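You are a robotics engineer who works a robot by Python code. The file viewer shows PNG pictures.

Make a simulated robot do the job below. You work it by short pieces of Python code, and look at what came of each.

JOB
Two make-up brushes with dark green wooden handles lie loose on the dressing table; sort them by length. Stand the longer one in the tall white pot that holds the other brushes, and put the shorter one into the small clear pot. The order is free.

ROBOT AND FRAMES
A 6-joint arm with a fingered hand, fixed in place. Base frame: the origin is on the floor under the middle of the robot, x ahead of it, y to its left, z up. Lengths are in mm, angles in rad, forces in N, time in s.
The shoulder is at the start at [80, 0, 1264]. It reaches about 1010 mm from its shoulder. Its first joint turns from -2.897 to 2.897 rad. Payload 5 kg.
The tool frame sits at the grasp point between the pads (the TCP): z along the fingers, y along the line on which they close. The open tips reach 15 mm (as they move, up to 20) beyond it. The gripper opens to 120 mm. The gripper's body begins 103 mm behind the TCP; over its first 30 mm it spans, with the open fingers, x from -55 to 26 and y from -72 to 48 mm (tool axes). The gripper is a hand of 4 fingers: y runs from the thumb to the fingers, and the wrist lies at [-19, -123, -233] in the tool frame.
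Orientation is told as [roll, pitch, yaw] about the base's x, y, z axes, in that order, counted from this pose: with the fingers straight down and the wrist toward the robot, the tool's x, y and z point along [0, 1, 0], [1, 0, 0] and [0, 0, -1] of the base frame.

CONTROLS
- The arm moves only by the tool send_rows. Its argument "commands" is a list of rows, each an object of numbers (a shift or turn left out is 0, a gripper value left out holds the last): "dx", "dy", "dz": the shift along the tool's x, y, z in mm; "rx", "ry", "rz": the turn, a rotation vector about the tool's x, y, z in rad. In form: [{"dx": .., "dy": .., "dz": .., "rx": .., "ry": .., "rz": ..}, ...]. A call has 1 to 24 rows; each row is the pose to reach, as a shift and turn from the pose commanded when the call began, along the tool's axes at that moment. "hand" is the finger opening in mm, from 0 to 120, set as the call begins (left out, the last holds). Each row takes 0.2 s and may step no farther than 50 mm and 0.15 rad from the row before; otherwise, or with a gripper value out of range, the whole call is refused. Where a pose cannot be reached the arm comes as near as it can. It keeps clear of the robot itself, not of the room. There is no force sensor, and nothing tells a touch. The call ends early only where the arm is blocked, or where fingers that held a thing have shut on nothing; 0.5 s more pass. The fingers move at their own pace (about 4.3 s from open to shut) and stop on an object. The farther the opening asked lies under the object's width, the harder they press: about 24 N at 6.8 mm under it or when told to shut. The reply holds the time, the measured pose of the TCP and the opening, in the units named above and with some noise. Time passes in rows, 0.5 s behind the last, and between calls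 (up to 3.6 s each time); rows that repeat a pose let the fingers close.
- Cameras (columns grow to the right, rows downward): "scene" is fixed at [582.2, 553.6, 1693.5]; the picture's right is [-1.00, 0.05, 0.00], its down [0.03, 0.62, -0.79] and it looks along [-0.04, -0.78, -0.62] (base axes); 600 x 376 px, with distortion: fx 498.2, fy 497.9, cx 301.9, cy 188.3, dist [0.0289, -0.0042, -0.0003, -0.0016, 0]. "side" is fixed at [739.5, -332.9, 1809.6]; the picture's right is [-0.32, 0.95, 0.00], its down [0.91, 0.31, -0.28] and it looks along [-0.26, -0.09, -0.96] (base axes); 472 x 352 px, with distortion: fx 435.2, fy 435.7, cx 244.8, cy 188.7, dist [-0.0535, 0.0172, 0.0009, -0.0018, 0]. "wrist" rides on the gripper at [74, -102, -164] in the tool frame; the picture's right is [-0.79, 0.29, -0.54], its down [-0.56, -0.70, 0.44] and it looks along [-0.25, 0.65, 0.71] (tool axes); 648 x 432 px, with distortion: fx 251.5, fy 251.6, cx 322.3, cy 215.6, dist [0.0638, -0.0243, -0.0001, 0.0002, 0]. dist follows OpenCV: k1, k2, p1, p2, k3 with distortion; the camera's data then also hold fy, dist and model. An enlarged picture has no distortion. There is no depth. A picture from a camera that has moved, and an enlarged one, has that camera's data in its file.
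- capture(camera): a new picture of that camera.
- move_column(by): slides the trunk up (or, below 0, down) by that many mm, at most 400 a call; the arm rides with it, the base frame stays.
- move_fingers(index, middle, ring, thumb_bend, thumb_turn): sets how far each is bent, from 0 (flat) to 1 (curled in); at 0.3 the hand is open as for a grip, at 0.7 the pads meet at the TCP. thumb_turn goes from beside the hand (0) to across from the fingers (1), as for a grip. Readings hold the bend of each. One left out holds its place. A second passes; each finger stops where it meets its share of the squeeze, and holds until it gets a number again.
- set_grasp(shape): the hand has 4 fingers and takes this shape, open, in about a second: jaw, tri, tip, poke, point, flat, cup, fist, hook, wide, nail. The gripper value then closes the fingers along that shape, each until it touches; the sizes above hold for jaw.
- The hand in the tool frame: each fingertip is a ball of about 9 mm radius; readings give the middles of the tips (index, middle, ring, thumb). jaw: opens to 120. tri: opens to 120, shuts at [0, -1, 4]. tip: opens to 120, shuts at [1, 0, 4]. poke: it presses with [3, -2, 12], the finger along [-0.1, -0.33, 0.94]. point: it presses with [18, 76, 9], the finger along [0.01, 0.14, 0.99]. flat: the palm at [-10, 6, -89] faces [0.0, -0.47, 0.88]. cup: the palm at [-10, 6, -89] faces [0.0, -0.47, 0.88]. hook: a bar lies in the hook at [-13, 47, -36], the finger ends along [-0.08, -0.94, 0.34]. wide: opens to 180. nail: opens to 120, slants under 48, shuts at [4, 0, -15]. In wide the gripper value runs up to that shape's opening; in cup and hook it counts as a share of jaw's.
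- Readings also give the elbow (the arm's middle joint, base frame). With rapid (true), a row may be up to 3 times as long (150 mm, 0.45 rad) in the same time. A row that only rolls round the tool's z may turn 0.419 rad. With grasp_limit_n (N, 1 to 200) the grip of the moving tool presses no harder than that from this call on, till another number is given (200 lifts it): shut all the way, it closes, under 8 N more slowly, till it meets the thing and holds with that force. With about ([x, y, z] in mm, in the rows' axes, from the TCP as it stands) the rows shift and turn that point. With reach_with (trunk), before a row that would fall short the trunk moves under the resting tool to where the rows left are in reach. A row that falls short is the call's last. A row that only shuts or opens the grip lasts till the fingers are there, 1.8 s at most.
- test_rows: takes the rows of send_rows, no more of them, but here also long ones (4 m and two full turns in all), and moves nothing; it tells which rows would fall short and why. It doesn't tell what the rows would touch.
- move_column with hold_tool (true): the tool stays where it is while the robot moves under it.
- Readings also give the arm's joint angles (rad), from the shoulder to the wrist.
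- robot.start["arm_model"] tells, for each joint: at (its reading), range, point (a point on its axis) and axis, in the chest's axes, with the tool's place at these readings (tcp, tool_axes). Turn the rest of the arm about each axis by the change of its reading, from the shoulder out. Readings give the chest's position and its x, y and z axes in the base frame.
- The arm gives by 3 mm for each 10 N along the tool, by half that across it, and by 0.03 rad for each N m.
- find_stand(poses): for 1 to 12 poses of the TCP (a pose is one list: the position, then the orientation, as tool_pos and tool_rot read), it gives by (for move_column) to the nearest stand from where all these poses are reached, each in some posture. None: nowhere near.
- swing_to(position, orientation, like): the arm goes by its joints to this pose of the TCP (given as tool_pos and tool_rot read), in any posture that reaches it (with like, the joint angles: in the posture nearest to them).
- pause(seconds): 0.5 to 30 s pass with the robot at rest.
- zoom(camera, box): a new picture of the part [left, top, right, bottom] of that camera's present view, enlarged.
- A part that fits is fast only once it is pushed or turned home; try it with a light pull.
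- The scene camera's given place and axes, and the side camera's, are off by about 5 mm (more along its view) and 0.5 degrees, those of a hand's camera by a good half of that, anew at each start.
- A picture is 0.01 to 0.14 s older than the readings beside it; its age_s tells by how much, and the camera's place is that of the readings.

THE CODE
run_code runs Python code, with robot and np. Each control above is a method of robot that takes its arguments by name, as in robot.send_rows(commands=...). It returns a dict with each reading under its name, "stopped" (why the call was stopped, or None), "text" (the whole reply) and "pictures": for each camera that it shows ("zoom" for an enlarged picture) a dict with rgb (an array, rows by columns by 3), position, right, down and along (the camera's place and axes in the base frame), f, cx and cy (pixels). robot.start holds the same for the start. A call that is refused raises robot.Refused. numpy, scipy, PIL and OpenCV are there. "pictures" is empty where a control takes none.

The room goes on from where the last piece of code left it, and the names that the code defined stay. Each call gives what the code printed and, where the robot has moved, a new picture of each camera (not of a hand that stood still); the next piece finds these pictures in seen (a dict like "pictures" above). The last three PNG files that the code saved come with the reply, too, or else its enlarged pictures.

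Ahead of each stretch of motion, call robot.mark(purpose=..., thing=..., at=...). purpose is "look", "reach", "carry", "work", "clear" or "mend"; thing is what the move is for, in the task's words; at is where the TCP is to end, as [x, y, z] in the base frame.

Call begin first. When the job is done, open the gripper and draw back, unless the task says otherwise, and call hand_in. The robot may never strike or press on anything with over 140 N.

Request:
begin()

```text
The code runs in /workdir/runs/start0.
time: 0.0
tool_pos: [354.7, -621.4, 1070.1]
tool_rot: [0.002, 0.0, 0.001]
finger_gap: 119.6
shape: jaw
bend: [0.3, 0.3, 0.3, 0.3, 0.97]
fingertips: [[8.3, 68.9, 3.3], [-13.5, 70.5, 5.6], [-35.7, 69.6, -0.3], [0.0, -68.8, 2.5]]
joint angles: [1.339, 1.082, 0.0, 1.213, 0.703, -2.011, -0.935]
elbow: [166.5, -367.7, 1107.7]
trunk travel left (down, up): [-543.0, 297.0]
chest position: [0.8, 0.6, 1264.2]
chest axes: [[1.0, -0.0002, 0.0], [0.0002, 1.0, 0.0002], [0.0, -0.0002, 1.0]]
at 0 s; pictures: scene, wrist, side
```

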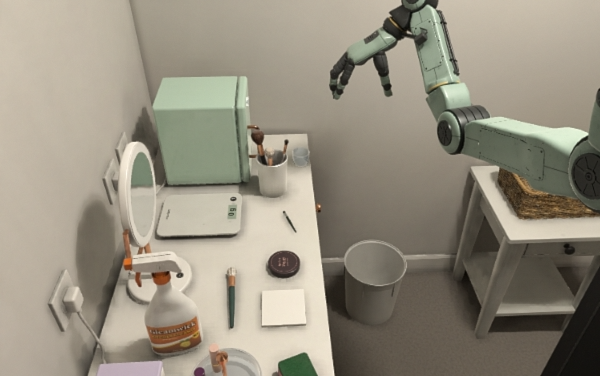

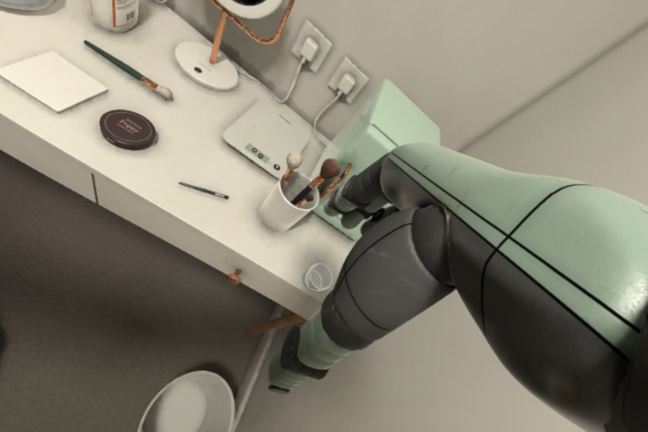

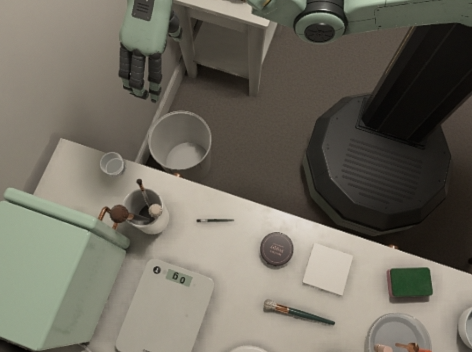

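```python
import json
print({k:(v if k not in('pictures','text') else '') for k,v in robot.start.items()})
for c,p in robot.start['pictures'].items():
    print(c,{k:v for k,v in p.items() if k!='rgb'})
from PIL import Image
Z={}
def zm(name,cam,box):
    r=robot.zoom(camera=cam,box=box)
    p=r['pictures']['zoom']; Z[name]=p
    Image.fromarray(p['rgb']).save(name+'.png')
    print(name,p['rgb'].shape,{k:v for k,v in p.items() if k!='rgb'})
    return p
zm('side_small','side',[180,195,250,245]);
zm('side_long','side',[250,280,350,345]);
zm('side_pots','side',[85,140,195,245]);
```

```text
{'stopped': None, 'text': '', 'time': 0.0, 'tool_pos': [354.7, -621.4, 1070.1], 'tool_rot': [0.002, 0.0, 0.001], 'finger_gap': 119.6, 'shape': 'jaw', 'bend': [0.3, 0.3, 0.3, 0.3, 0.97], 'fingertips': [[8.3, 68.9, 3.3], [-13.5, 70.5, 5.6], [-35.7, 69.6, -0.3], [0.0, -68.8, 2.5]], 'joint angles': [1.339, 1.082, 0.0, 1.213, 0.703, -2.011, -0.935], 'elbow': [166.5, -367.7, 1107.7], 'trunk travel left (down, up)': [-543.0, 297.0], 'chest position': [0.8, 0.6, 1264.2], 'chest axes': [[1.0, -0.0002, 0.0], [0.0002, 1.0, 0.0002], [0.0, -0.0002, 1.0]], 'pictures': '', 'arm_model': {'at': [1.33832, 1.08176, 0.0, 1.21335, 0.70354, -2.0101, -0.93602], 'range': [[-2.86234, 2.86234], [-1.15192, 2.16421], [0.0, 0.0], [0.03491, 2.56563], [-2.86234, 2.86234], [-2.00713, 2.00713], [-3.00197, 3.00197]], 'point': [[79.9, 0.3, 105.1], [79.9, 0.3, 0.1], [104.8, -104.6, -57.3], [167.0, -367.1, -156.9], [191.6, -471.4, -113.8], [231.5, -639.7, 39.4], [273.6, -639.8, -16.5]], 'axis': [[0.0, -0.0002, -1.0], [-0.9731, -0.2304, 0.0], [0.0, 0.0, 0.0], [-0.9731, -0.2304, 0.0], [0.1725, -0.7286, 0.6629], [-0.6433, -0.593, -0.4843], [0.6018, -0.0005, -0.7987]], 'slides': [False, False, False, False, False, False, False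], 'tcp': [354.4, -620.4, -193.6], 'tool_axes': [[0.0003, 1.0, -0.0004], [1.0, -0.0003, 0.0], [0.0, -0.0004, -1.0]]}}
scene {'position': array([ 582.2,  553.6, 1693.5]), 'right': array([-0.9987,  0.0502,  0.    ]), 'down': array([ 0.031 ,  0.6179, -0.7857]), 'along': array([-0.0394, -0.7847, -0.6186]), 'f': 498.2, 'cx': 301.9, 'cy': 188.3, 'fy': 497.9, 'dist': array([ 0.0289, -0.0042, -0.0003, -0.0016,  0.    ]), 'model': 'radial', 'age_s': 0.06}
wrist {'position': array([ 253.2, -548.3, 1233.8]), 'right': array([ 0.2871, -0.791 ,  0.5403]), 'down': array([-0.7011, -0.5578, -0.4442]), 'along': array([ 0.6527, -0.2513, -0.7147]), 'f': 251.5, 'cx': 322.3, 'cy': 215.6, 'fy': 251.6, 'dist': array([ 0.0638, -0.0243, -0.0001,  0.0002,  0.    ]), 'model': 'radial', 'age_s': 0.037}
side {'position': array([ 739.5, -332.9, 1809.6]), 'right': array([-0.3227,  0.9465,  0.    ]), 'down': array([ 0.9091,  0.31  , -0.2782]), 'along': array([-0.2633, -0.0898, -0.9605]), 'f': 435.2, 'cx': 244.8, 'cy': 188.7, 'fy': 435.7, 'dist': array([-0.0535,  0.0172,  0.0009, -0.0018,  0.    ]), 'model': 'radial', 'age_s': 0.058}
side_small (351, 472, 3) {'position': array([ 739.5, -332.9, 1809.6]), 'right': array([-0.3227,  0.9465,  0.    ]), 'down': array([ 0.9091,  0.31  , -0.2782]), 'along': array([-0.2633, -0.0898, -0.9605]), 'f': 2933.0, 'cx': 436.8, 'cy': -35.4, 'age_s': 0.058}
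side_long (351, 472, 3) {'position': array([ 739.5, -332.9, 1809.6]), 'right': array([-0.3227,  0.9465,  0.    ]), 'down': array([ 0.9091,  0.31  , -0.2782]), 'along': array([-0.2633, -0.0898, -0.9605]), 'f': 2030.3, 'cx': -24.4, 'cy': -405.5, 'age_s': 0.058}
side_pots (351, 472, 3) {'position': array([ 739.5, -332.9, 1809.6]), 'right': array([-0.3227,  0.9465,  0.    ]), 'down': array([ 0.9091,  0.31  , -0.2782]), 'along': array([-0.2633, -0.0898, -0.9605]), 'f': 1446.0, 'cx': 585.7, 'cy': 162.9, 'age_s': 0.058}
at 0 s; pictures: side_small.png, side_long.png, side_pots.png
```

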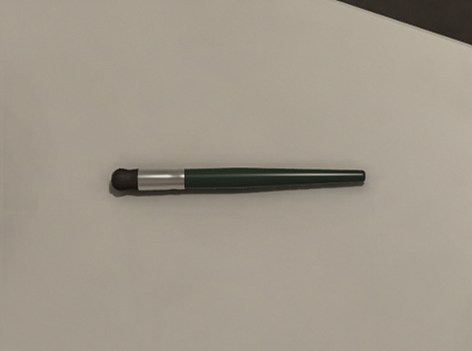

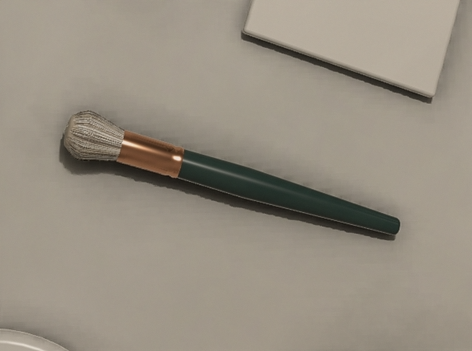

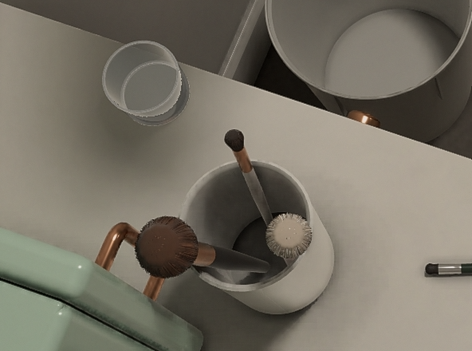

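```python
zm('sc_small','scene',[255,200,325,244]);
zm('sc_long','scene',[180,258,290,336]);
zm('sc_pots','scene',[225,118,335,203]);
```

```text
sc_small (377, 600, 3) {'position': array([ 582.2,  553.6, 1693.5]), 'right': array([-0.9987,  0.0502,  0.    ]), 'down': array([ 0.031 ,  0.6179, -0.7857]), 'along': array([-0.0394, -0.7847, -0.6186]), 'f': 4261.3, 'cx': 401.7, 'cy': -99.9, 'age_s': 0.06}
sc_long (377, 600, 3) {'position': array([ 582.2,  553.6, 1693.5]), 'right': array([-0.9987,  0.0502,  0.    ]), 'down': array([ 0.031 ,  0.6179, -0.7857]), 'along': array([-0.0394, -0.7847, -0.6186]), 'f': 2408.1, 'cx': 622.0, 'cy': -336.2, 'age_s': 0.06}
sc_pots (377, 600, 3) {'position': array([ 582.2,  553.6, 1693.5]), 'right': array([-0.9987,  0.0502,  0.    ]), 'down': array([ 0.031 ,  0.6179, -0.7857]), 'along': array([-0.0394, -0.7847, -0.6186]), 'f': 2206.8, 'cx': 396.7, 'cy': 311.4, 'age_s': 0.06}
at 0 s; pictures: sc_small.png, sc_long.png, sc_pots.png
```

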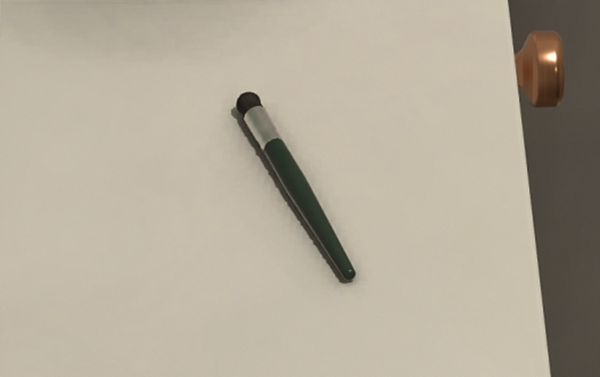

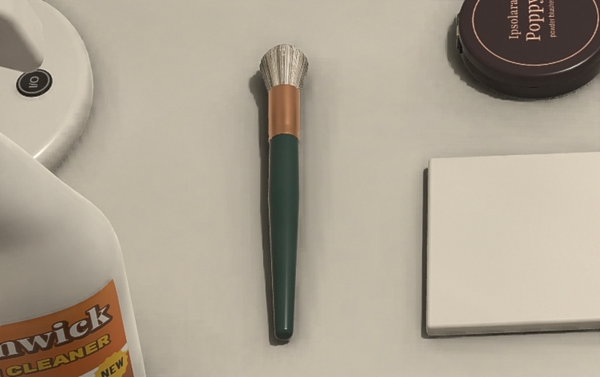

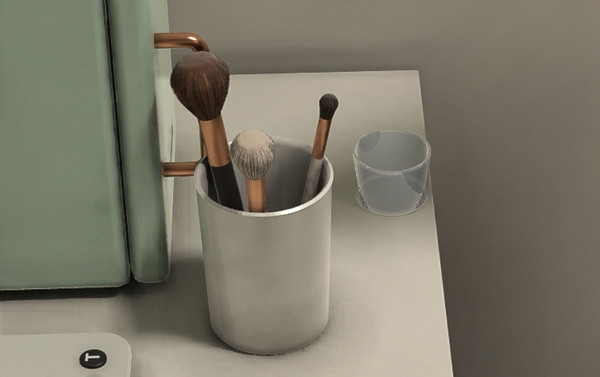

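```python
zm('w_small','wrist',[165,163,245,217]);
zm('w_long','wrist',[70,30,190,110]);
zm('w_pots','wrist',[220,140,400,300]);
```

```text
w_small (436, 648, 3) {'position': array([ 253.2, -548.3, 1233.8]), 'right': array([ 0.2871, -0.791 ,  0.5403]), 'down': array([-0.7011, -0.5578, -0.4442]), 'along': array([ 0.6527, -0.2513, -0.7147]), 'f': 2046.8, 'cx': 1263.4, 'cy': 424.5, 'age_s': 0.037}
w_long (436, 648, 3) {'position': array([ 253.2, -548.3, 1233.8]), 'right': array([ 0.2871, -0.791 ,  0.5403]), 'down': array([-0.7011, -0.5578, -0.4442]), 'along': array([ 0.6527, -0.2513, -0.7147]), 'f': 1409.2, 'cx': 1361.8, 'cy': 1004.4, 'age_s': 0.037}
w_pots (436, 648, 3) {'position': array([ 253.2, -548.3, 1233.8]), 'right': array([ 0.2871, -0.791 ,  0.5403]), 'down': array([-0.7011, -0.5578, -0.4442]), 'along': array([ 0.6527, -0.2513, -0.7147]), 'f': 690.1, 'cx': 356.9, 'cy': 206.2, 'age_s': 0.037}
at 0 s; pictures: w_small.png, w_long.png, w_pots.png
```

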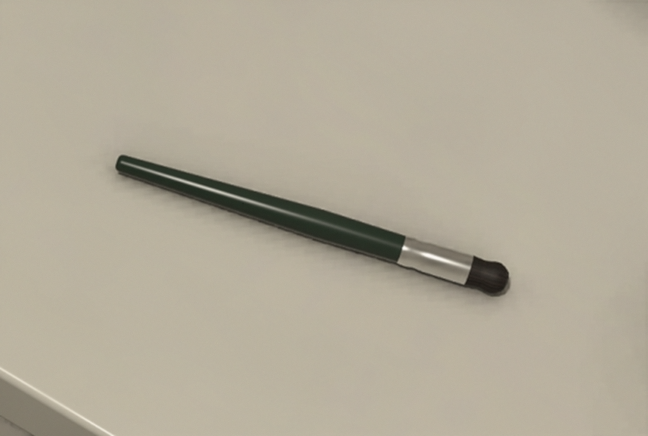

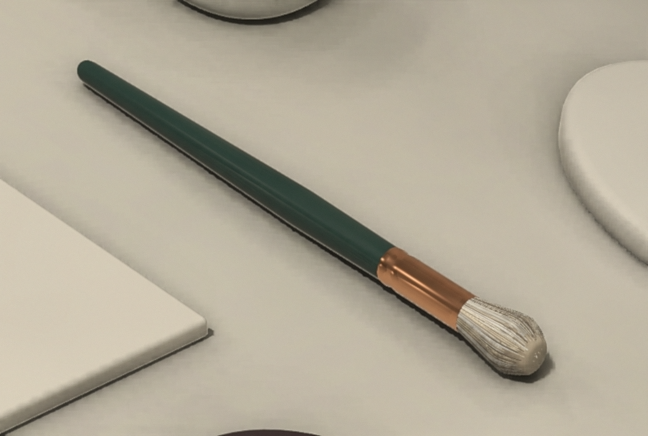

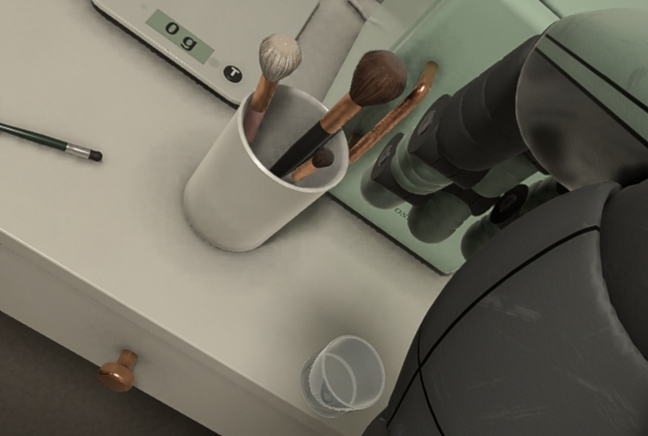

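```python
np.set_printoptions(precision=2,suppress=True,linewidth=150)
import cv2
def ray(p,u,v):
    if 'dist' in p and p.get('dist') is not None:
        K=np.array([[p['f'],0,p['cx']],[0,p.get('fy',p['f']),p['cy']],[0,0,1]])
        x,y=cv2.undistortPoints(np.array([[[u,v]]],float),K,np.array(p['dist']))[0,0]
    else:
        x=(u-p['cx'])/p['f']; y=(v-p['cy'])/p['f']
    d=np.array(p['along'])+x*np.array(p['right'])+y*np.array(p['down'])
    return np.array(p['position'],float),d/np.linalg.norm(d)
def proj(p,X):
    X=np.atleast_2d(X)-np.array(p['position'])
    x=X@p['right']/(X@p['along']); y=X@p['down']/(X@p['along'])
    if 'dist' in p and p.get('dist') is not None:
        k1,k2,p1,p2,k3=p['dist']; r2=x*x+y*y; s=1+k1*r2+k2*r2**2+k3*r2**3
        x,y=x*s+2*p1*x*y+p2*(r2+2*x*x), y*s+p1*(r2+2*y*y)+2*p2*x*y
    return np.stack([p['cx']+p['f']*x,p['cy']+p.get('fy',p['f'])*y],1)
def tri(obs):
    A=np.zeros((3,3));b=np.zeros(3);R=[]
    for n,u,v in obs:
        o,d=ray(Z[n] if isinstance(n,str) else n,u,v);M=np.eye(3)-np.outer(d,d);A+=M;b+=M@o;R.append((o,M))
    X=np.linalg.solve(A,b)
    return X,[round(float(np.linalg.norm(M@(X-o))),1) for o,M in R]
def onz(n,u,v,z):
    o,d=ray(Z[n] if isinstance(n,str) else n,u,v);return o+d*(z-o[2])/d[2]
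OB={
's_end':[('side_small',364,177),('sc_small',349,278),('w_small',117,163)],
's_fer':[('side_small',185,179),('sc_small',272,144),('w_small',402,250)],
's_fer2':[('side_small',138,179.5),('sc_small',255,112),('w_small',470,271)],
's_tip':[('side_small',111,180),('sc_small',245,94),('w_small',509,281)],
'l_end':[('side_long',399,227),('sc_long',283,338),('w_long',80,67)],
'l_fer':[('side_long',181,163),('sc_long',284,139),('w_long',389,264)],
'l_fer2':[('side_long',121,146),('sc_long',284,91),('w_long',468,315)],
'l_tip':[('side_long',64,130),('sc_long',285,47),('w_long',541,360)],
'pad_c1':[('side_long',243,32),('sc_long',430,158),('w_long',207,320)],
'brown':[('side_pots',166,246),('sc_pots',200,80),('w_pots',379,76)],
'white':[('side_pots',289,235),('sc_pots',253,152),('w_pots',280,55)],
'dark':[('side_pots',234,139),('sc_pots',328,104),('w_pots',323,158)],
'knob':[('sc_small',548,69),('w_pots',117,376)],
}
for k,o in OB.items(): print(k,*tri(o))
```

```text
s_end [ 541.35 -425.48  768.78] [4.7, 8.4, 7.7]
s_fer [ 563.6  -486.71  770.72] [4.6, 8.9, 8.0]
s_fer2 [ 569.12 -502.55  770.92] [4.5, 8.6, 7.9]
s_tip [ 572.5  -511.51  771.3 ] [4.6, 8.3, 7.7]
l_end [ 695.08 -125.88  770.86] [5.1, 8.0, 7.1]
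l_fer [ 700.77 -237.13  776.64] [4.3, 8.2, 7.4]
l_fer2 [ 702.6  -267.46  777.4 ] [4.2, 8.2, 7.5]
l_tip [ 704.23 -296.16  778.71] [4.3, 7.6, 7.3]
pad_c1 [ 629.86 -225.74  773.26] [4.4, 7.4, 7.1]
brown [ 639.82 -636.48  942.14] [6.1, 7.9, 7.8]
white [ 606.8  -571.44  930.99] [5.3, 7.6, 6.8]
dark [ 559.06 -629.61  926.13] [5.3, 8.1, 7.7]
knob [ 464.61 -612.39  689.79] [7.0, 7.0]
at 0 s; pictures: none, as the robot has not moved
```

```python
zm('sc_hand','scene',[315,48,410,108]);
zm('side_hand','side',[105,55,185,115]);
zm('w_hand','wrist',[230,160,430,410]);
```

```text
sc_hand (377, 600, 3) {'position': array([ 582.2,  553.6, 1693.5]), 'right': array([-1.  ,  0.05,  0.  ]), 'down': array([ 0.03,  0.62, -0.79]), 'along': array([-0.04, -0.78, -0.62]), 'f': 3134.8, 'cx': -81.2, 'cy': 881.3, 'age_s': 0.06}
side_hand (351, 472, 3) {'position': array([ 739.5, -332.9, 1809.6]), 'right': array([-0.32,  0.95,  0.  ]), 'down': array([ 0.91,  0.31, -0.28]), 'along': array([-0.26, -0.09, -0.96]), 'f': 2501.3, 'cx': 813.1, 'cy': 775.0, 'age_s': 0.058}
w_hand (436, 648, 3) {'position': array([ 253.2, -548.3, 1233.8]), 'right': array([ 0.29, -0.79,  0.54]), 'down': array([-0.7 , -0.56, -0.44]), 'along': array([ 0.65, -0.25, -0.71]), 'f': 448.9, 'cx': 310.6, 'cy': 98.9, 'age_s': 0.037}
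at 0 s; pictures: sc_hand.png, side_hand.png, w_hand.png
```

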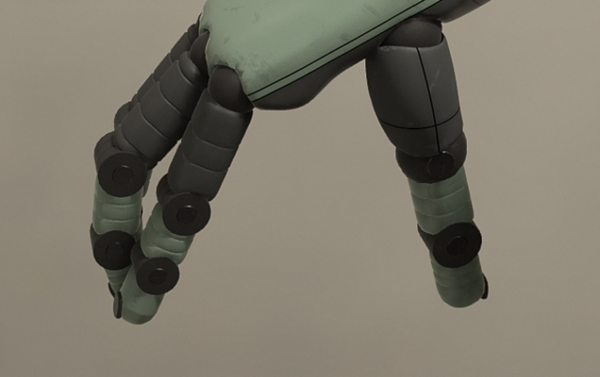

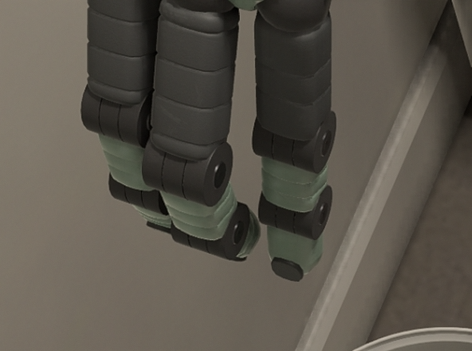

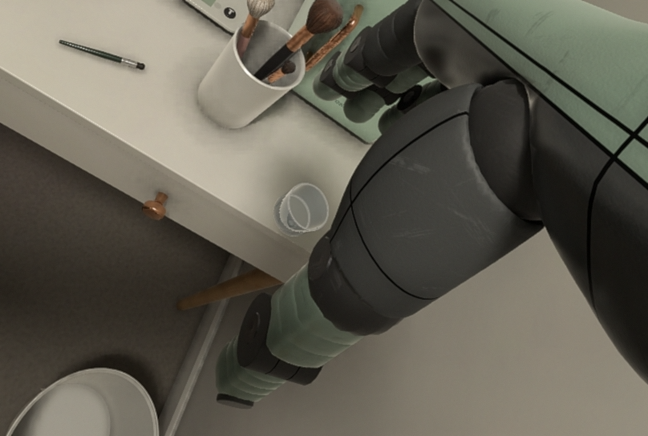

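```python
from scipy.spatial.transform import Rotation as Rot
from scipy.optimize import least_squares
from PIL import ImageDraw
R0=np.array([[0,1,0],[1,0,0],[0,0,-1.]]).T
def rpy2R(r): return Rot.from_euler('xyz',r).as_matrix()@R0
def R2rpy(R): return Rot.from_matrix(R@R0.T).as_euler('xyz')
def tips(r):
    return np.array(r['tool_pos'])+np.array(r['fingertips'])@rpy2R(r['tool_rot']).T
def overlay(name,pts,rad=9,out=None,p=None):
    p=p or Z[name]; im=Image.fromarray(p['rgb']); d=ImageDraw.Draw(im)
    for X,(u,v) in zip(pts,proj(p,pts)):
        r=rad*p['f']/((X-p['position'])@p['along'])
        d.ellipse([u-r,v-r,u+r,v+r],outline=(255,0,0))
    im.save(out or name+'_o.png')
T=tips(robot.start)
for n in ['sc_hand','side_hand','w_hand']:
    overlay(n,T); print(n,proj(Z[n],T))
AM=robot.start['arm_model']
q0=np.array(AM['at']);RG=np.array(AM['range']);PT=np.array(AM['point']);AX=np.array(AM['axis'])
def fk(q,chest=(0,0,1264),all=False):
    R=np.eye(3);t=np.zeros(3);pts=[]
    for i in range(7):
        pts.append(R@PT[i]+t+chest)
        if np.linalg.norm(AX[i])<.5: continue
        Ri=Rot.from_rotvec(AX[i]/np.linalg.norm(AX[i])*(q[i]-q0[i])).as_matrix()
        t=t+R@(PT[i]-Ri@PT[i]);R=R@Ri
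    p=R@np.array(AM['tcp'])+t+chest; Rt=R@np.array(AM['tool_axes']).T
    return (p,Rt,np.array(pts)) if all else (p,Rt)
IDX=[0,1,3,4,5,6]
def ik(p,R,qs,chest=(0,0,1264)):
    def f(x):
        q=np.zeros(7);q[IDX]=x;pp,RR=fk(q,chest)
        return np.r_[pp-p,300*Rot.from_matrix(RR@R.T).as_rotvec()]
    lo,hi=RG[IDX,0],RG[IDX,1]
    s=least_squares(f,np.clip(np.array(qs)[IDX],lo+1e-4,hi-1e-4),bounds=(lo,hi))
    q=np.zeros(7);q[IDX]=s.x
    return q,np.linalg.norm(s.fun)
print(fk(q0,all=True))
```

```text
sc_hand [[157.82 322.53]
 [148.09 302.99]
 [145.17 266.07]
 [481.07 303.46]]
side_hand [[316.37 265.51]
 [254.57 253.81]
 [189.16 223.33]
 [443.61 -86.13]]
w_hand [[328.6   82.2 ]
 [356.95 103.96]
 [392.74 122.2 ]
 [246.78 358.62]]
(array([ 354.4, -620.4, 1070.4]), array([[ 0.,  1.,  0.],
       [ 1., -0., -0.],
       [-0.,  0., -1.]]), array([[  79.9,    0.3, 1369.1],
       [  79.9,    0.3, 1264.1],
       [ 104.8, -104.6, 1206.7],
       [ 167. , -367.1, 1107.1],
       [ 191.6, -471.4, 1150.2],
       [ 231.5, -639.7, 1303.4],
       [ 273.6, -639.8, 1247.5]]))
at 0 s; pictures: sc_hand_o.png, side_hand_o.png, w_hand_o.png
```

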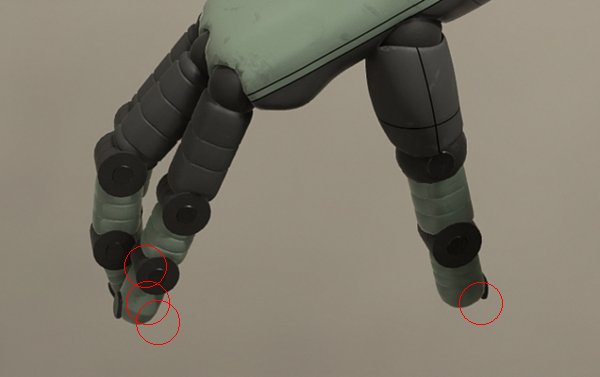

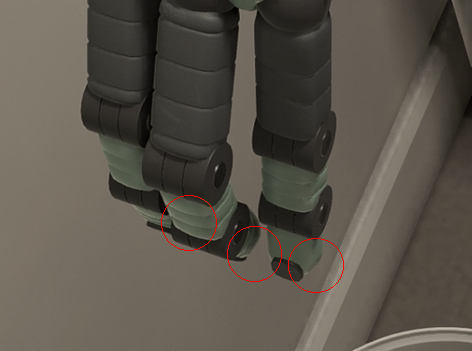

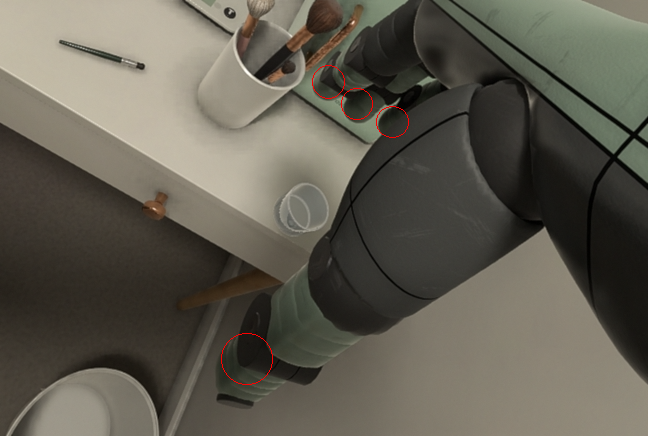

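```python
zm('sc_clear','scene',[270,137,334,177]);
zm('side_clear','side',[85,143,139,183]);
zm('w_clear','wrist',[280,252,355,302]);
```

```text
sc_clear (377, 600, 3) {'position': array([ 582.2,  553.6, 1693.5]), 'right': array([-1.  ,  0.05,  0.  ]), 'down': array([ 0.03,  0.62, -0.79]), 'along': array([-0.04, -0.78, -0.62]), 'f': 4670.2, 'cx': 298.8, 'cy': 481.5, 'age_s': 0.06}
side_clear (351, 472, 3) {'position': array([ 739.5, -332.9, 1809.6]), 'right': array([-0.32,  0.95,  0.  ]), 'down': array([ 0.91,  0.31, -0.28]), 'along': array([-0.26, -0.09, -0.96]), 'f': 3756.1, 'cx': 1387.0, 'cy': 398.7, 'age_s': 0.058}
w_clear (436, 648, 3) {'position': array([ 253.2, -548.3, 1233.8]), 'right': array([ 0.29, -0.79,  0.54]), 'down': array([-0.7 , -0.56, -0.44]), 'along': array([ 0.65, -0.25, -0.71]), 'f': 2179.8, 'cx': 365.3, 'cy': -310.7, 'age_s': 0.037}
at 0 s; pictures: sc_clear.png, side_clear.png, w_clear.png
```

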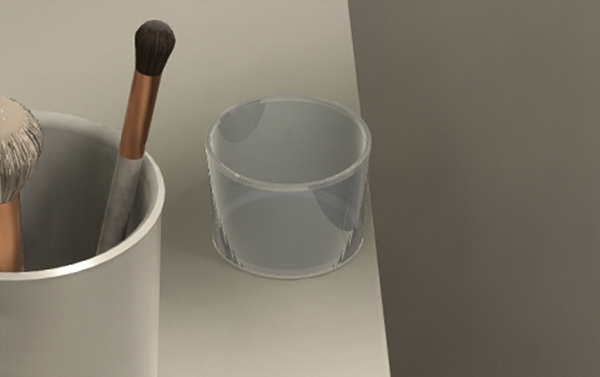

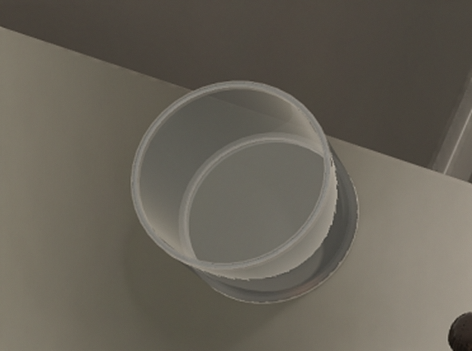

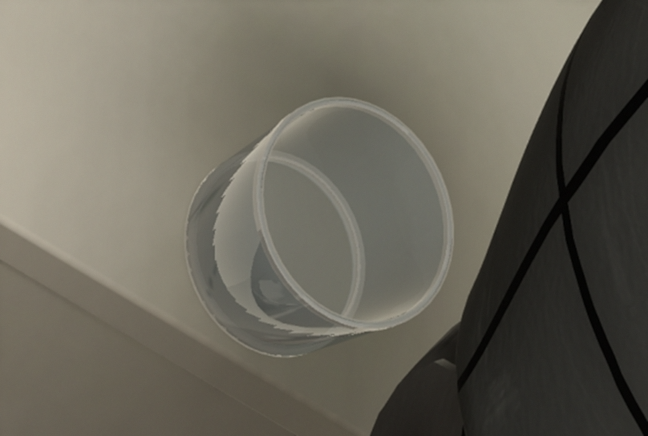

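```python
zm('sc_white','scene',[235,135,310,182]);
zm('side_white','side',[102,175,190,240]);
zm('w_white','wrist',[235,148,365,236]);
```

```text
sc_white (377, 600, 3) {'position': array([ 582.2,  553.6, 1693.5]), 'right': array([-1.  ,  0.05,  0.  ]), 'down': array([ 0.03,  0.62, -0.79]), 'along': array([-0.04, -0.78, -0.62]), 'f': 3992.3, 'cx': 535.2, 'cy': 427.1, 'age_s': 0.06}
side_white (351, 472, 3) {'position': array([ 739.5, -332.9, 1809.6]), 'right': array([-0.32,  0.95,  0.  ]), 'down': array([ 0.91,  0.31, -0.28]), 'along': array([-0.26, -0.09, -0.96]), 'f': 2317.2, 'cx': 763.5, 'cy': 75.0, 'age_s': 0.058}
w_white (436, 648, 3) {'position': array([ 253.2, -548.3, 1233.8]), 'right': array([ 0.29, -0.79,  0.54]), 'down': array([-0.7 , -0.56, -0.44]), 'along': array([ 0.65, -0.25, -0.71]), 'f': 1253.0, 'cx': 433.7, 'cy': 334.7, 'age_s': 0.037}
at 0 s; pictures: sc_white.png, side_white.png, w_white.png
```

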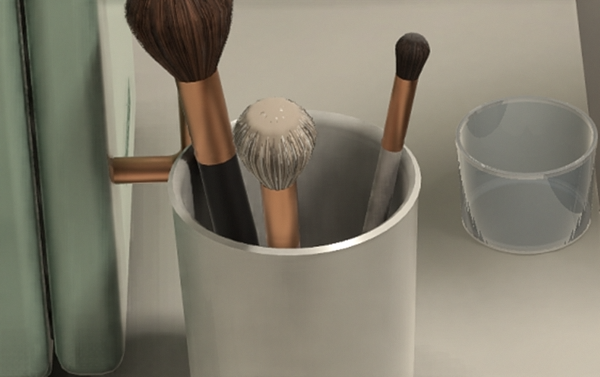

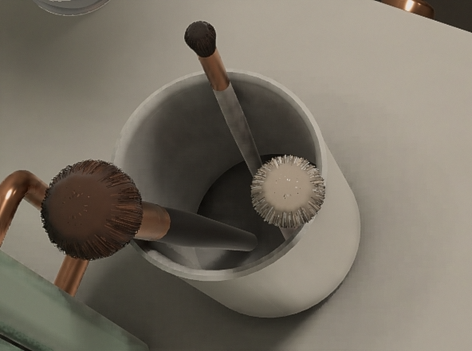

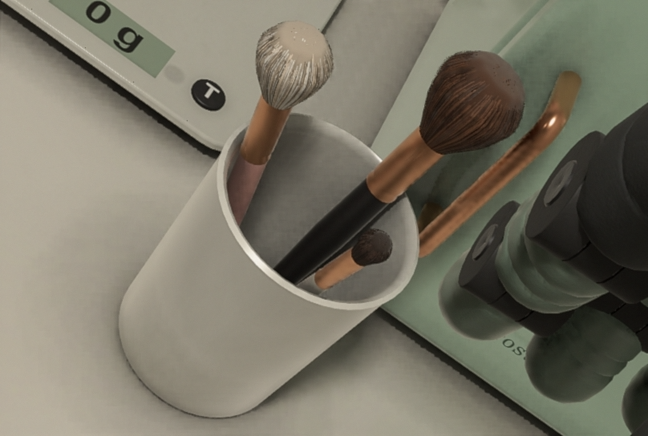

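```python
zm('sc_mid','scene',[140,185,370,335]);
zm('side_mid','side',[130,190,370,352]);
zm('w_mid','wrist',[0,20,320,230]);
```

```text
sc_mid (377, 600, 3) {'position': array([ 582.2,  553.6, 1693.5]), 'right': array([-1.  ,  0.05,  0.  ]), 'down': array([ 0.03,  0.62, -0.79]), 'along': array([-0.04, -0.78, -0.62]), 'f': 1252.9, 'cx': 416.9, 'cy': 8.1, 'age_s': 0.06}
side_mid (351, 472, 3) {'position': array([ 739.5, -332.9, 1809.6]), 'right': array([-0.32,  0.95,  0.  ]), 'down': array([ 0.91,  0.31, -0.28]), 'along': array([-0.26, -0.09, -0.96]), 'f': 847.1, 'cx': 225.0, 'cy': 13.5, 'age_s': 0.058}
w_mid (436, 648, 3) {'position': array([ 253.2, -548.3, 1233.8]), 'right': array([ 0.29, -0.79,  0.54]), 'down': array([-0.7 , -0.56, -0.44]), 'along': array([ 0.65, -0.25, -0.71]), 'f': 521.8, 'cx': 652.6, 'cy': 401.0, 'age_s': 0.037}
at 0 s; pictures: sc_mid.png, side_mid.png, w_mid.png
```

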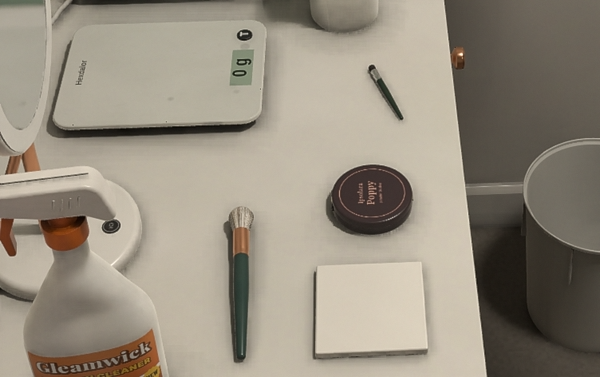

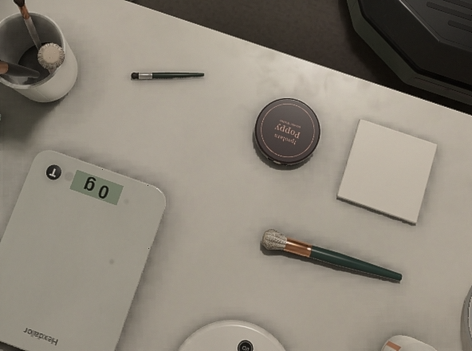

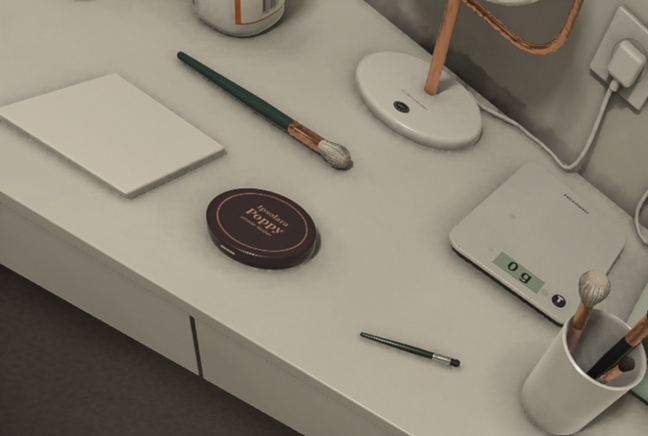

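```python
OB.pop('knob',None)
OB['T']=[('sc_mid',244.5,35),('side_mid',53.5,172),('w_white',208,94)]
OB['io']=[('sc_long',34,82),('side_mid',245,347),('w_mid',401,107)]
OB['pad_c2']=[('sc_mid',422,262),('side_mid',360,119),('w_mid',129,193)]
OB['pad_c3']=[('sc_long',428,328),('side_long',434,94),('w_mid',114,73)]
OB['dark']=[('side_white',200,37),('sc_white',412,51),('w_white',373,246)]
OB['white']=[('side_white',288,190),('sc_white',274,136),('w_white',294,58)]
# circles: name -> list of (picture, pixel on outer rim)
CI={
'clear_top':[('sc_clear',[(205,143),(371,142),(288,96),(288,191)]),('side_clear',[(131,187),(333,172),(240,80),(222,278)]),('w_clear',[(253,195),(454,235),(337,97),(368,331)])],
'clear_bot':[('sc_clear',[(212,236),(364,236),(288,280)]),('side_clear',[(358,212),(262,303)]),('w_clear',[(185,232),(290,357)])],
'white_top':[('sc_white',[(168,186),(421,180),(294,255),(325,111)]),('side_white',[(228,69),(213,281),(114,160),(326,158)]),('w_white',[(217,182),(419,238),(345,309),(300,114)])],
'white_bot':[('sc_pots',[(270,354)]),('side_white',[(360,222),(265,318)]),('w_white',[(119,322),(222,417)])],
}
KN=[('sc_hand',138,303,T[0],4),('sc_hand',460,286,T[3],4),('side_hand',295,248,T[0],4),('side_hand',233,235,T[1],5),('w_white',482,294,T[0],5),('w_white',570,358,T[1],5)]
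# camera ids
def camid(n): return 'scene' if n.startswith('sc') else 'side' if n.startswith('side') else 'wrist'
CAMS=['scene','side','wrist']
def corr(p,c):
    A=np.array([p['right'],p['down'],p['along']]).T
    A2=A@Rot.from_rotvec(c[3:]).as_matrix()
    q=dict(p);q['position']=np.array(p['position'])+A@c[:3];q['right'],q['down'],q['along']=A2.T
    return q
def BA(verbose=True):
    global CC,P3,CIR
    names=list(OB);cn=list(CI)
    x0=np.r_[np.zeros(18),np.concatenate([tri(OB[k])[0] for k in names]),[520,-720,810,28],[520,-720,768,26],[600,-605,875,43],[600,-605,768,42]]
    def f(x,show=False):
        cc={c:x[6*i:6*i+6] for i,c in enumerate(CAMS)};cache={}
        def P(n):
            if n not in cache: cache[n]=corr(Z[n],cc[camid(n)])
            return cache[n]
        r=[]
        for c in CAMS:
            s=1 if c!='wrist' else .55
            r+=list(cc[c]/(s*np.array([4,4,7,.006,.006,.006])))
        for i,k in enumerate(names):
            X=x[18+3*i:21+3*i]
            for n,u,v in OB[k]:
                p=P(n);e=(proj(p,X)[0]-[u,v])*((X-p['position'])@p['along'])/p['f'];r+=list(e/.6)
                if show and np.linalg.norm(e)>1: print('  res',k,n,e)
        for n,u,v,X,s in KN:
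            p=P(n);e=(proj(p,X)[0]-[u,v]);r+=list(e/s)
            if show: print('  known',n,e)
        b=18+3*len(names)
        for i,k in enumerate(cn):
            c=x[b+4*i:b+4*i+4]
            for n,pts in CI[k]:
                for u,v in pts:
                    X=onz(P(n),u,v,c[2]);r.append((np.linalg.norm(X[:2]-c[:2])-c[3])/.7)
        return np.array(r)
    s=least_squares(f,x0,x_scale='jac');x=s.x
    cov=np.linalg.pinv(s.jac.T@s.jac);sd=np.sqrt(np.diag(cov))
    CC={c:x[6*i:6*i+6] for i,c in enumerate(CAMS)}
    P3={k:x[18+3*i:21+3*i] for i,k in enumerate(names)}
    b=18+3*len(names);CIR={k:x[b+4*i:b+4*i+4] for i,k in enumerate(cn)}
    if verbose:
        f(x,True);print('cost',s.cost)
        for c in CAMS: print(c,CC[c][:3],np.degrees(CC[c][3:]))
        for i,k in enumerate(names): print(k,P3[k],sd[18+3*i:21+3*i])
        for k in cn: print(k,CIR[k])
BA()
def PC(n): return corr(Z[n],CC[camid(n)])
```

```text
res pad_c2 sc_mid [-1.22 -0.59]
  res pad_c2 w_mid [-1.21  0.7 ]
  known sc_hand [-0.49 -0.61]
  known sc_hand [ 1.28 -1.78]
  known side_hand [-0.58  0.53]
  known side_hand [-0.57  1.58]
  known w_white [2.32 1.15]
  known w_white [-6.03 -2.03]
cost 29.290415881768272
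scene [1.51 1.27 2.5 ] [-0.3   0.33 -0.1 ]
side [3.48 2.55 1.52] [-0.14  0.26 -0.18]
wrist [-0.25 -1.13  1.51] [0.08 0.05 0.08]
s_end [ 539.91 -419.59  765.04] [1.31 1.32 1.9 ]
s_fer [ 561.99 -480.96  766.95] [1.31 1.21 1.91]
s_fer2 [ 567.47 -496.82  767.16] [1.31 1.19 1.91]
s_tip [ 570.82 -505.79  767.56] [1.31 1.18 1.92]
l_end [ 693.72 -119.98  769.62] [1.98 2.33 2.14]
l_fer [ 699.32 -231.37  774.69] [1.86 1.96 2.04]
l_fer2 [ 701.09 -261.72  775.31] [1.83 1.87 2.02]
l_tip [ 702.67 -290.43  776.51] [1.81 1.78 2.  ]
pad_c1 [ 628.59 -219.7   771.13] [1.7  1.95 2.  ]
brown [ 637.28 -631.04  938.84] [1.29 1.01 1.37]
white [ 604.73 -565.87  928.73] [1.2  0.98 1.35]
dark [ 556.83 -624.04  923.13] [1.06 0.94 1.36]
T [ 712.98 -548.91  781.88] [1.69 1.28 1.97]
io [ 824.61 -270.1   780.74] [2.21 1.96 2.14]
pad_c2 [ 530.92 -219.81  770.71] [1.52 1.9  1.95]
pad_c3 [ 627.65 -121.03  771.08] [1.82 2.29 2.08]
clear_top [ 510.07 -748.39  800.17   28.61]
clear_bot [ 509.73 -748.45  761.86   25.81]
white_top [ 599.53 -609.    879.91   44.64]
white_bot [ 599.75 -609.02  764.01   39.48]
at 0 s; pictures: none, as the robot has not moved
```

```python
def unit(v): v=np.array(v,float); return v/np.linalg.norm(v)
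def Rgrasp(yaw): return rpy2R([0,0,yaw])
def Rtilt(az,el):
    # tool -x (brush head) points to azimuth az, elevation el; tool y level
    h=np.array([np.cos(az),np.sin(az),0]);x=-(h*np.cos(el)+np.array([0,0,1])*np.sin(el))
    z=h*np.sin(el)-np.array([0,0,1])*np.cos(el)
    return np.array([x,np.cross(z,x),z]).T
a_s=unit(P3['s_tip']-P3['s_end']);az_s=np.arctan2(a_s[1],a_s[0])
a_l=unit(P3['l_tip']-P3['l_end']);az_l=np.arctan2(a_l[1],a_l[0])
print(np.degrees([az_s,az_l]))
q=q0
for nm,p,R in [('gs',[563,-485,752],Rtilt(az_s,0))]+[('ps%d'%a,[525,-765,810],Rtilt(np.radians(a),np.radians(48))) for a in(-70,-50,-30,-10)]+[('gl',[700,-250,755],Rtilt(az_l,0))]+[('pl%d_%d'%(a,e),[585,-598,905],Rtilt(np.radians(a),np.radians(e))) for a in(-55,-39) for e in (70,90,100)]:
    q,e=ik(np.array(p),R,q);pp,RR,J=fk(q,all=True)
    print(nm,q,round(e,1),'elbow',J[3],'w',J[5],'cam',pp+RR@[74,-102,-164])
# table edge, wall, fridge handle etc
for n,u,v in [('side_clear',0,27),('side_clear',472,181),('sc_clear',348,0),('sc_clear',390,377),('sc_pots',418,70),('sc_pots',230,74),('side_white',255,241),('side_white',290,235)]:
    print(n,onz(PC(n),u,v,763))
for k,o in {'brown_fer':[('side_white',166,224),('sc_white',216,160),('w_white',380,190)],'dark_fer':[('side_white',221,87),('sc_white',392,150),('w_white',322,281)],'white_fer':[('sc_white',281,246),('w_white',255,158)],'handle_top':[('side_white',18,180),('sc_pots',197,44),('w_white',553,120)]}.items():
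    print(k,tri([(PC(n),u,v) for n,u,v in o]))
```

```text
[-70.28 -86.99]
gs [ 0.97  0.8   0.    0.81  0.63 -1.45 -1.34] 0.0 elbow [ 260.91 -263.4  1009.31] w [ 453.89 -544.77  985.01] cam [ 442.01 -449.76  916.  ]
ps-70 [ 1.17  1.09  0.    0.21  1.02 -0.71 -2.41] 13.9 elbow [ 228.07 -348.87 1111.33] w [ 351.89 -641.02  983.57] cam [ 367.84 -625.17  867.65]
ps-50 [ 1.22  1.11  0.    0.21  1.06 -0.98 -2.65] 52.4 elbow [ 210.28 -358.36 1117.19] w [ 319.2  -658.44  994.34] cam [ 328.36 -644.06  877.49]
ps-30 [ 1.25  1.13  0.    0.21  1.01 -1.21 -2.83] 98.0 elbow [ 201.86 -364.61 1125.59] w [ 303.75 -669.91 1009.78] cam [ 305.22 -661.27  892.01]
ps-10 [ 1.25  1.16  0.    0.21  0.93 -1.41 -3.  ] 145.6 elbow [ 200.96 -368.4  1135.18] w [ 302.26 -677.4  1029.06] cam [ 296.19 -678.26  911.12]
gl [ 0.53  1.15  0.    0.03  0.53 -0.88 -0.89] 94.6 elbow [ 414.05 -194.68 1131.67] w [ 672.84 -345.83  966.79] cam [ 673.02 -243.5   908.  ]
pl-55_70 [ 1.05  0.52  0.    1.38  0.95 -0.97 -2.28] 0.0 elbow [ 196.9  -204.36  929.97] w [ 362.59 -494.56 1003.02] cam [ 398.54 -509.53  891.55]
pl-55_90 [ 1.06  0.44  0.    1.28  1.41 -0.75 -2.92] 0.0 elbow [ 182.26 -180.17  911.72] w [ 350.7  -477.6   924.54] cam [ 407.38 -522.16  831.  ]
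pl-55_100 [ 1.04  0.4   0.    1.33  1.46 -0.72 -3.  ] 35.2 elbow [ 178.25 -168.8   905.01] w [ 349.77 -464.16  923.77] cam [ 408.22 -516.41  835.45]
pl-39_70 [ 1.13  0.66  0.    1.14  1.18 -1.22 -2.57] 0.0 elbow [ 198.4  -252.09  964.98] w [ 342.7  -559.88 1003.04] cam [ 381.37 -564.36  891.55]
pl-39_90 [ 1.14  0.57  0.    1.1   1.5  -1.1  -3.  ] 11.7 elbow [ 184.54 -229.22  942.25] w [ 326.22 -540.51  936.62] cam [ 390.55 -566.6   841.07]
pl-39_100 [ 1.13  0.51  0.    1.21  1.52 -1.06 -3.  ] 53.0 elbow [ 178.16 -210.46  927.74] w [ 322.4  -520.39  939.62] cam [ 390.59 -551.96  848.5 ]
side_clear [ 480.49 -848.03  763.  ]
side_clear [ 479.56 -696.84  763.  ]
sc_clear [ 480.25 -894.12  763.  ]
sc_clear [ 480.59 -665.44  763.  ]
sc_pots [ 480.53 -914.2   763.  ]
sc_pots [ 627.46 -915.11  763.  ]
side_white [ 605.93 -616.03  763.  ]
side_white [ 598.1  -601.92  763.  ]
brown_fer (array([ 626.78, -623.95,  879.39]), [2.8, 0.5, 2.8])
dark_fer (array([ 565.16, -621.52,  883.05]), [0.7, 0.6, 0.3])
white_fer (array([ 604.74, -577.1 ,  874.98]), [0.4, 0.4])
handle_top (array([ 638.7 , -658.05,  950.67]), [1.3, 1.8, 1.7])
at 0 s; pictures: none, as the robot has not moved
```

```python
for dz in (-100,-150,-200,-250):
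    print('---',dz);ch=(0,0,1264+dz)
    q=q0
    for nm,p,R in [('gs',[563,-485,752],Rtilt(az_s,0))]+[('ps%d'%a,[525,-765,810],Rtilt(np.radians(a),np.radians(48))) for a in(-60,-45,-30)]+[('gl',[700,-250,755],Rtilt(az_l,0))]+[('pl%d_%d_%d'%(a,e,z),[585,-598,z],Rtilt(np.radians(a),np.radians(e))) for a in(-50,-39) for e in (75,88) for z in (905,1030)]:
        q,e=ik(np.array(p),R,q,ch);pp,RR,J=fk(q,ch,all=True)
        print(nm,q,round(e,1),'elbow',J[3],'w',J[5])
```

```text
--- -100
gs [ 0.97  0.83  0.    1.06  0.62 -1.67 -1.18] 0.0 elbow [ 264.28 -268.31  916.98] w [ 453.89 -544.77  985.  ]
ps-60 [ 1.21  1.23  0.    0.21  0.98 -0.97 -2.41] 5.6 elbow [ 220.19 -370.62 1064.32] w [ 337.4  -680.95  980.89]
ps-45 [ 1.24  1.24  0.    0.21  1.01 -1.15 -2.59] 39.0 elbow [ 208.96 -375.35 1066.92] w [ 316.78 -689.64  985.66]
ps-30 [ 1.26  1.25  0.    0.21  1.   -1.32 -2.74] 75.5 elbow [ 203.01 -378.45 1071.29] w [ 305.85 -695.31  993.69]
gl [ 0.53  1.3   0.    0.03  0.45 -1.08 -0.78] 120.1 elbow [ 428.18 -201.93 1093.27] w [ 706.27 -363.53  976.85]
pl-50_75_905 [ 1.08  0.6   0.    1.49  0.99 -1.11 -2.25] 0.0 elbow [ 202.29 -230.52  849.52] w [ 349.45 -508.41  984.14]
pl-50_75_1030 [ 1.08  0.76  0.    1.6   0.9  -1.27 -2.01] 0.0 elbow [ 224.38 -272.23  895.63] w [ 349.45 -508.41 1109.12]
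pl-50_88_905 [ 1.09  0.52  0.    1.46  1.21 -0.95 -2.58] 0.0 elbow [ 190.09 -209.77  831.01] w [ 341.63 -499.1   932.64]
pl-50_88_1030 [ 1.09  0.66  0.    1.62  1.04 -1.07 -2.27] 0.0 elbow [ 210.06 -247.9   866.32] w [ 341.63 -499.09 1057.61]
pl-39_75_905 [ 1.14  0.69  0.    1.33  1.17 -1.27 -2.43] 0.0 elbow [ 200.86 -261.09  873.83] w [ 336.69 -555.    984.15]
pl-39_75_1030 [ 1.14  0.83  0.    1.44  1.11 -1.38 -2.19] 0.0 elbow [ 217.38 -296.83  919.09] w [ 336.68 -555.   1109.14]
pl-39_88_905 [ 1.15  0.62  0.    1.29  1.38 -1.15 -2.73] 0.0 elbow [ 190.19 -243.71  855.05] w [ 327.23 -547.35  932.64]
pl-39_88_1030 [ 1.15  0.74  0.    1.46  1.27 -1.22 -2.43] 0.0 elbow [ 204.7  -275.82  889.51] w [ 327.23 -547.35 1057.63]
--- -150
gs [ 0.97  0.87  0.    1.13  0.63 -1.76 -1.11] 0.0 elbow [ 269.71 -276.24  880.2 ] w [ 453.88 -544.76  985.  ]
ps-60 [ 1.21  1.2   0.    0.41  0.89 -1.09 -2.24] 0.0 elbow [ 218.54 -368.3  1003.97] w [ 338.54 -687.75  980.41]
ps-45 [ 1.24  1.3   0.    0.21  1.   -1.21 -2.53] 30.7 elbow [ 209.59 -380.81 1042.33] w [ 317.94 -699.66  982.33]
ps-30 [ 1.26  1.31  0.    0.21  1.   -1.36 -2.69] 67.8 elbow [ 203.39 -383.43 1045.39] w [ 306.55 -704.46  987.95]
gl [ 0.52  1.38  0.    0.03  0.42 -1.18 -0.74] 128.2 elbow [ 432.49 -203.1  1075.13] w [ 718.1  -367.99  984.34]
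pl-50_75_905 [ 1.08  0.65  0.    1.55  0.95 -1.18 -2.15] 0.0 elbow [ 210.38 -245.8   814.72] w [ 349.45 -508.41  984.13]
pl-50_75_1030 [ 1.08  0.84  0.    1.61  0.88 -1.33 -1.94] 0.0 elbow [ 234.18 -290.73  871.78] w [ 349.45 -508.41 1109.12]
pl-50_88_905 [ 1.09  0.57  0.    1.54  1.13 -0.99 -2.44] 0.0 elbow [ 196.94 -222.86  792.05] w [ 341.63 -499.09  932.63]
pl-50_88_1030 [ 1.09  0.73  0.    1.65  1.   -1.13 -2.17] 0.0 elbow [ 219.97 -266.81  837.96] w [ 341.63 -499.09 1057.61]
pl-39_75_905 [ 1.14  0.74  0.    1.39  1.14 -1.31 -2.32] 0.0 elbow [ 206.82 -273.99  838.65] w [ 336.69 -555.    984.14]
pl-39_75_1030 [ 1.14  0.91  0.    1.45  1.1  -1.42 -2.11] 0.0 elbow [ 224.84 -312.97  894.85] w [ 336.68 -555.   1109.13]
pl-39_88_905 [ 1.15  0.66  0.    1.38  1.33 -1.18 -2.6 ] 0.0 elbow [ 195.02 -254.39  815.61] w [ 327.23 -547.35  932.64]
pl-39_88_1030 [ 1.15  0.81  0.    1.49  1.23 -1.25 -2.33] 0.0 elbow [ 212.13 -292.3   860.88] w [ 327.23 -547.35 1057.62]
--- -200
gs [ 0.97  0.92  0.    1.17  0.65 -1.84 -1.05] 0.0 elbow [ 276.5  -286.14  848.42] w [ 453.88 -544.76  985.  ]
ps-60 [ 1.21  1.2   0.    0.55  0.84 -1.18 -2.12] 0.0 elbow [ 218.59 -368.45  954.55] w [ 338.54 -687.75  980.4 ]
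ps-45 [ 1.25  1.36  0.    0.21  0.98 -1.25 -2.48] 25.0 elbow [ 210.04 -384.65 1018.37] w [ 318.76 -706.71  980.15]
ps-30 [ 1.26  1.37  0.    0.21  1.   -1.41 -2.64] 62.5 elbow [ 203.57 -386.98 1020.05] w [ 306.88 -710.98  983.24]
gl [ 0.52  1.46  0.    0.03  0.4  -1.26 -0.7 ] 133.3 elbow [ 434.75 -202.8  1057.3 ] w [ 726.23 -369.76  992.76]
pl-50_75_905 [ 1.08  0.72  0.    1.59  0.92 -1.24 -2.05] 0.0 elbow [ 219.55 -263.11  784.23] w [ 349.45 -508.41  984.13]
pl-50_75_1030 [ 1.08  0.93  0.    1.6   0.87 -1.38 -1.87] 0.0 elbow [ 243.72 -308.75  852.28] w [ 349.45 -508.41 1109.12]
pl-50_88_905 [ 1.09  0.63  0.    1.6   1.07 -1.05 -2.32] 0.0 elbow [ 205.39 -238.98  757.16] w [ 341.63 -499.09  932.62]
pl-50_88_1030 [ 1.09  0.82  0.    1.66  0.96 -1.18 -2.08] 0.0 elbow [ 230.17 -286.29  814.1 ] w [ 341.63 -499.09 1057.6 ]
pl-39_75_905 [ 1.14  0.8   0.    1.43  1.12 -1.36 -2.23] 0.0 elbow [ 213.72 -288.91  807.84] w [ 336.68 -555.    984.14]
pl-39_75_1030 [ 1.14  0.99  0.    1.44  1.09 -1.45 -2.04] 0.0 elbow [ 232.12 -328.71  874.9 ] w [ 336.68 -555.   1109.13]
pl-39_88_905 [ 1.15  0.71  0.    1.44  1.28 -1.21 -2.49] 0.0 elbow [ 201.22 -268.12  780.46] w [ 327.23 -547.35  932.63]
pl-39_88_1030 [ 1.15  0.89  0.    1.5   1.21 -1.28 -2.25] 0.0 elbow [ 219.84 -309.36  836.63] w [ 327.23 -547.35 1057.61]
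--- -250
gs [ 0.97  0.99  0.    1.2   0.67 -1.91 -1.  ] 0.0 elbow [ 283.98 -297.05  821.36] w [ 453.88 -544.76  984.99]
ps-60 [ 1.21  1.25  0.    0.61  0.82 -1.25 -2.05] 0.0 elbow [ 220.08 -372.4   921.02] w [ 338.54 -687.75  980.4 ]
ps-45 [ 1.25  1.43  0.    0.21  0.97 -1.3  -2.42] 21.9 elbow [ 210.25 -386.81  994.74] w [ 319.14 -710.67  978.59]
ps-30 [ 1.26  1.43  0.    0.21  1.   -1.45 -2.59] 59.5 elbow [ 203.49 -389.03  995.04] w [ 306.74 -714.75  979.14]
gl [ 0.52  1.54  0.    0.03  0.38 -1.34 -0.66] 135.4 elbow [ 434.84 -201.16 1039.51] w [ 730.43 -369.07 1001.61]
pl-50_75_905 [ 1.08  0.8   0.    1.61  0.89 -1.3  -1.97] 0.0 elbow [ 229.27 -281.47  758.15] w [ 349.45 -508.41  984.12]
pl-50_75_1030 [ 1.08  1.03  0.    1.58  0.86 -1.43 -1.82] 0.0 elbow [ 252.5  -325.33  836.92] w [ 349.45 -508.41 1109.11]
pl-50_88_905 [ 1.09  0.7   0.    1.63  1.02 -1.1  -2.21] 0.0 elbow [ 214.94 -257.21  726.58] w [ 341.63 -499.09  932.61]
pl-50_88_1030 [ 1.09  0.91  0.    1.65  0.94 -1.23 -2.01] 0.0 elbow [ 240.13 -305.29  794.65] w [ 341.63 -499.09 1057.6 ]
pl-39_75_905 [ 1.14  0.87  0.    1.45  1.11 -1.4  -2.14] 0.0 elbow [ 221.11 -304.89  781.43] w [ 336.68 -555.    984.13]
pl-39_75_1030 [ 1.14  1.09  0.    1.42  1.08 -1.48 -1.98] 0.0 elbow [ 238.78 -343.12  859.07] w [ 336.68 -555.   1109.12]
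pl-39_88_905 [ 1.15  0.77  0.    1.48  1.25 -1.24 -2.38] 0.0 elbow [ 208.35 -283.92  749.65] w [ 327.23 -547.35  932.62]
pl-39_88_1030 [ 1.15  0.97  0.    1.49  1.19 -1.31 -2.17] 0.0 elbow [ 227.36 -326.03  816.67] w [ 327.23 -547.35 1057.61]
at 0 s; pictures: none, as the robot has not moved
```

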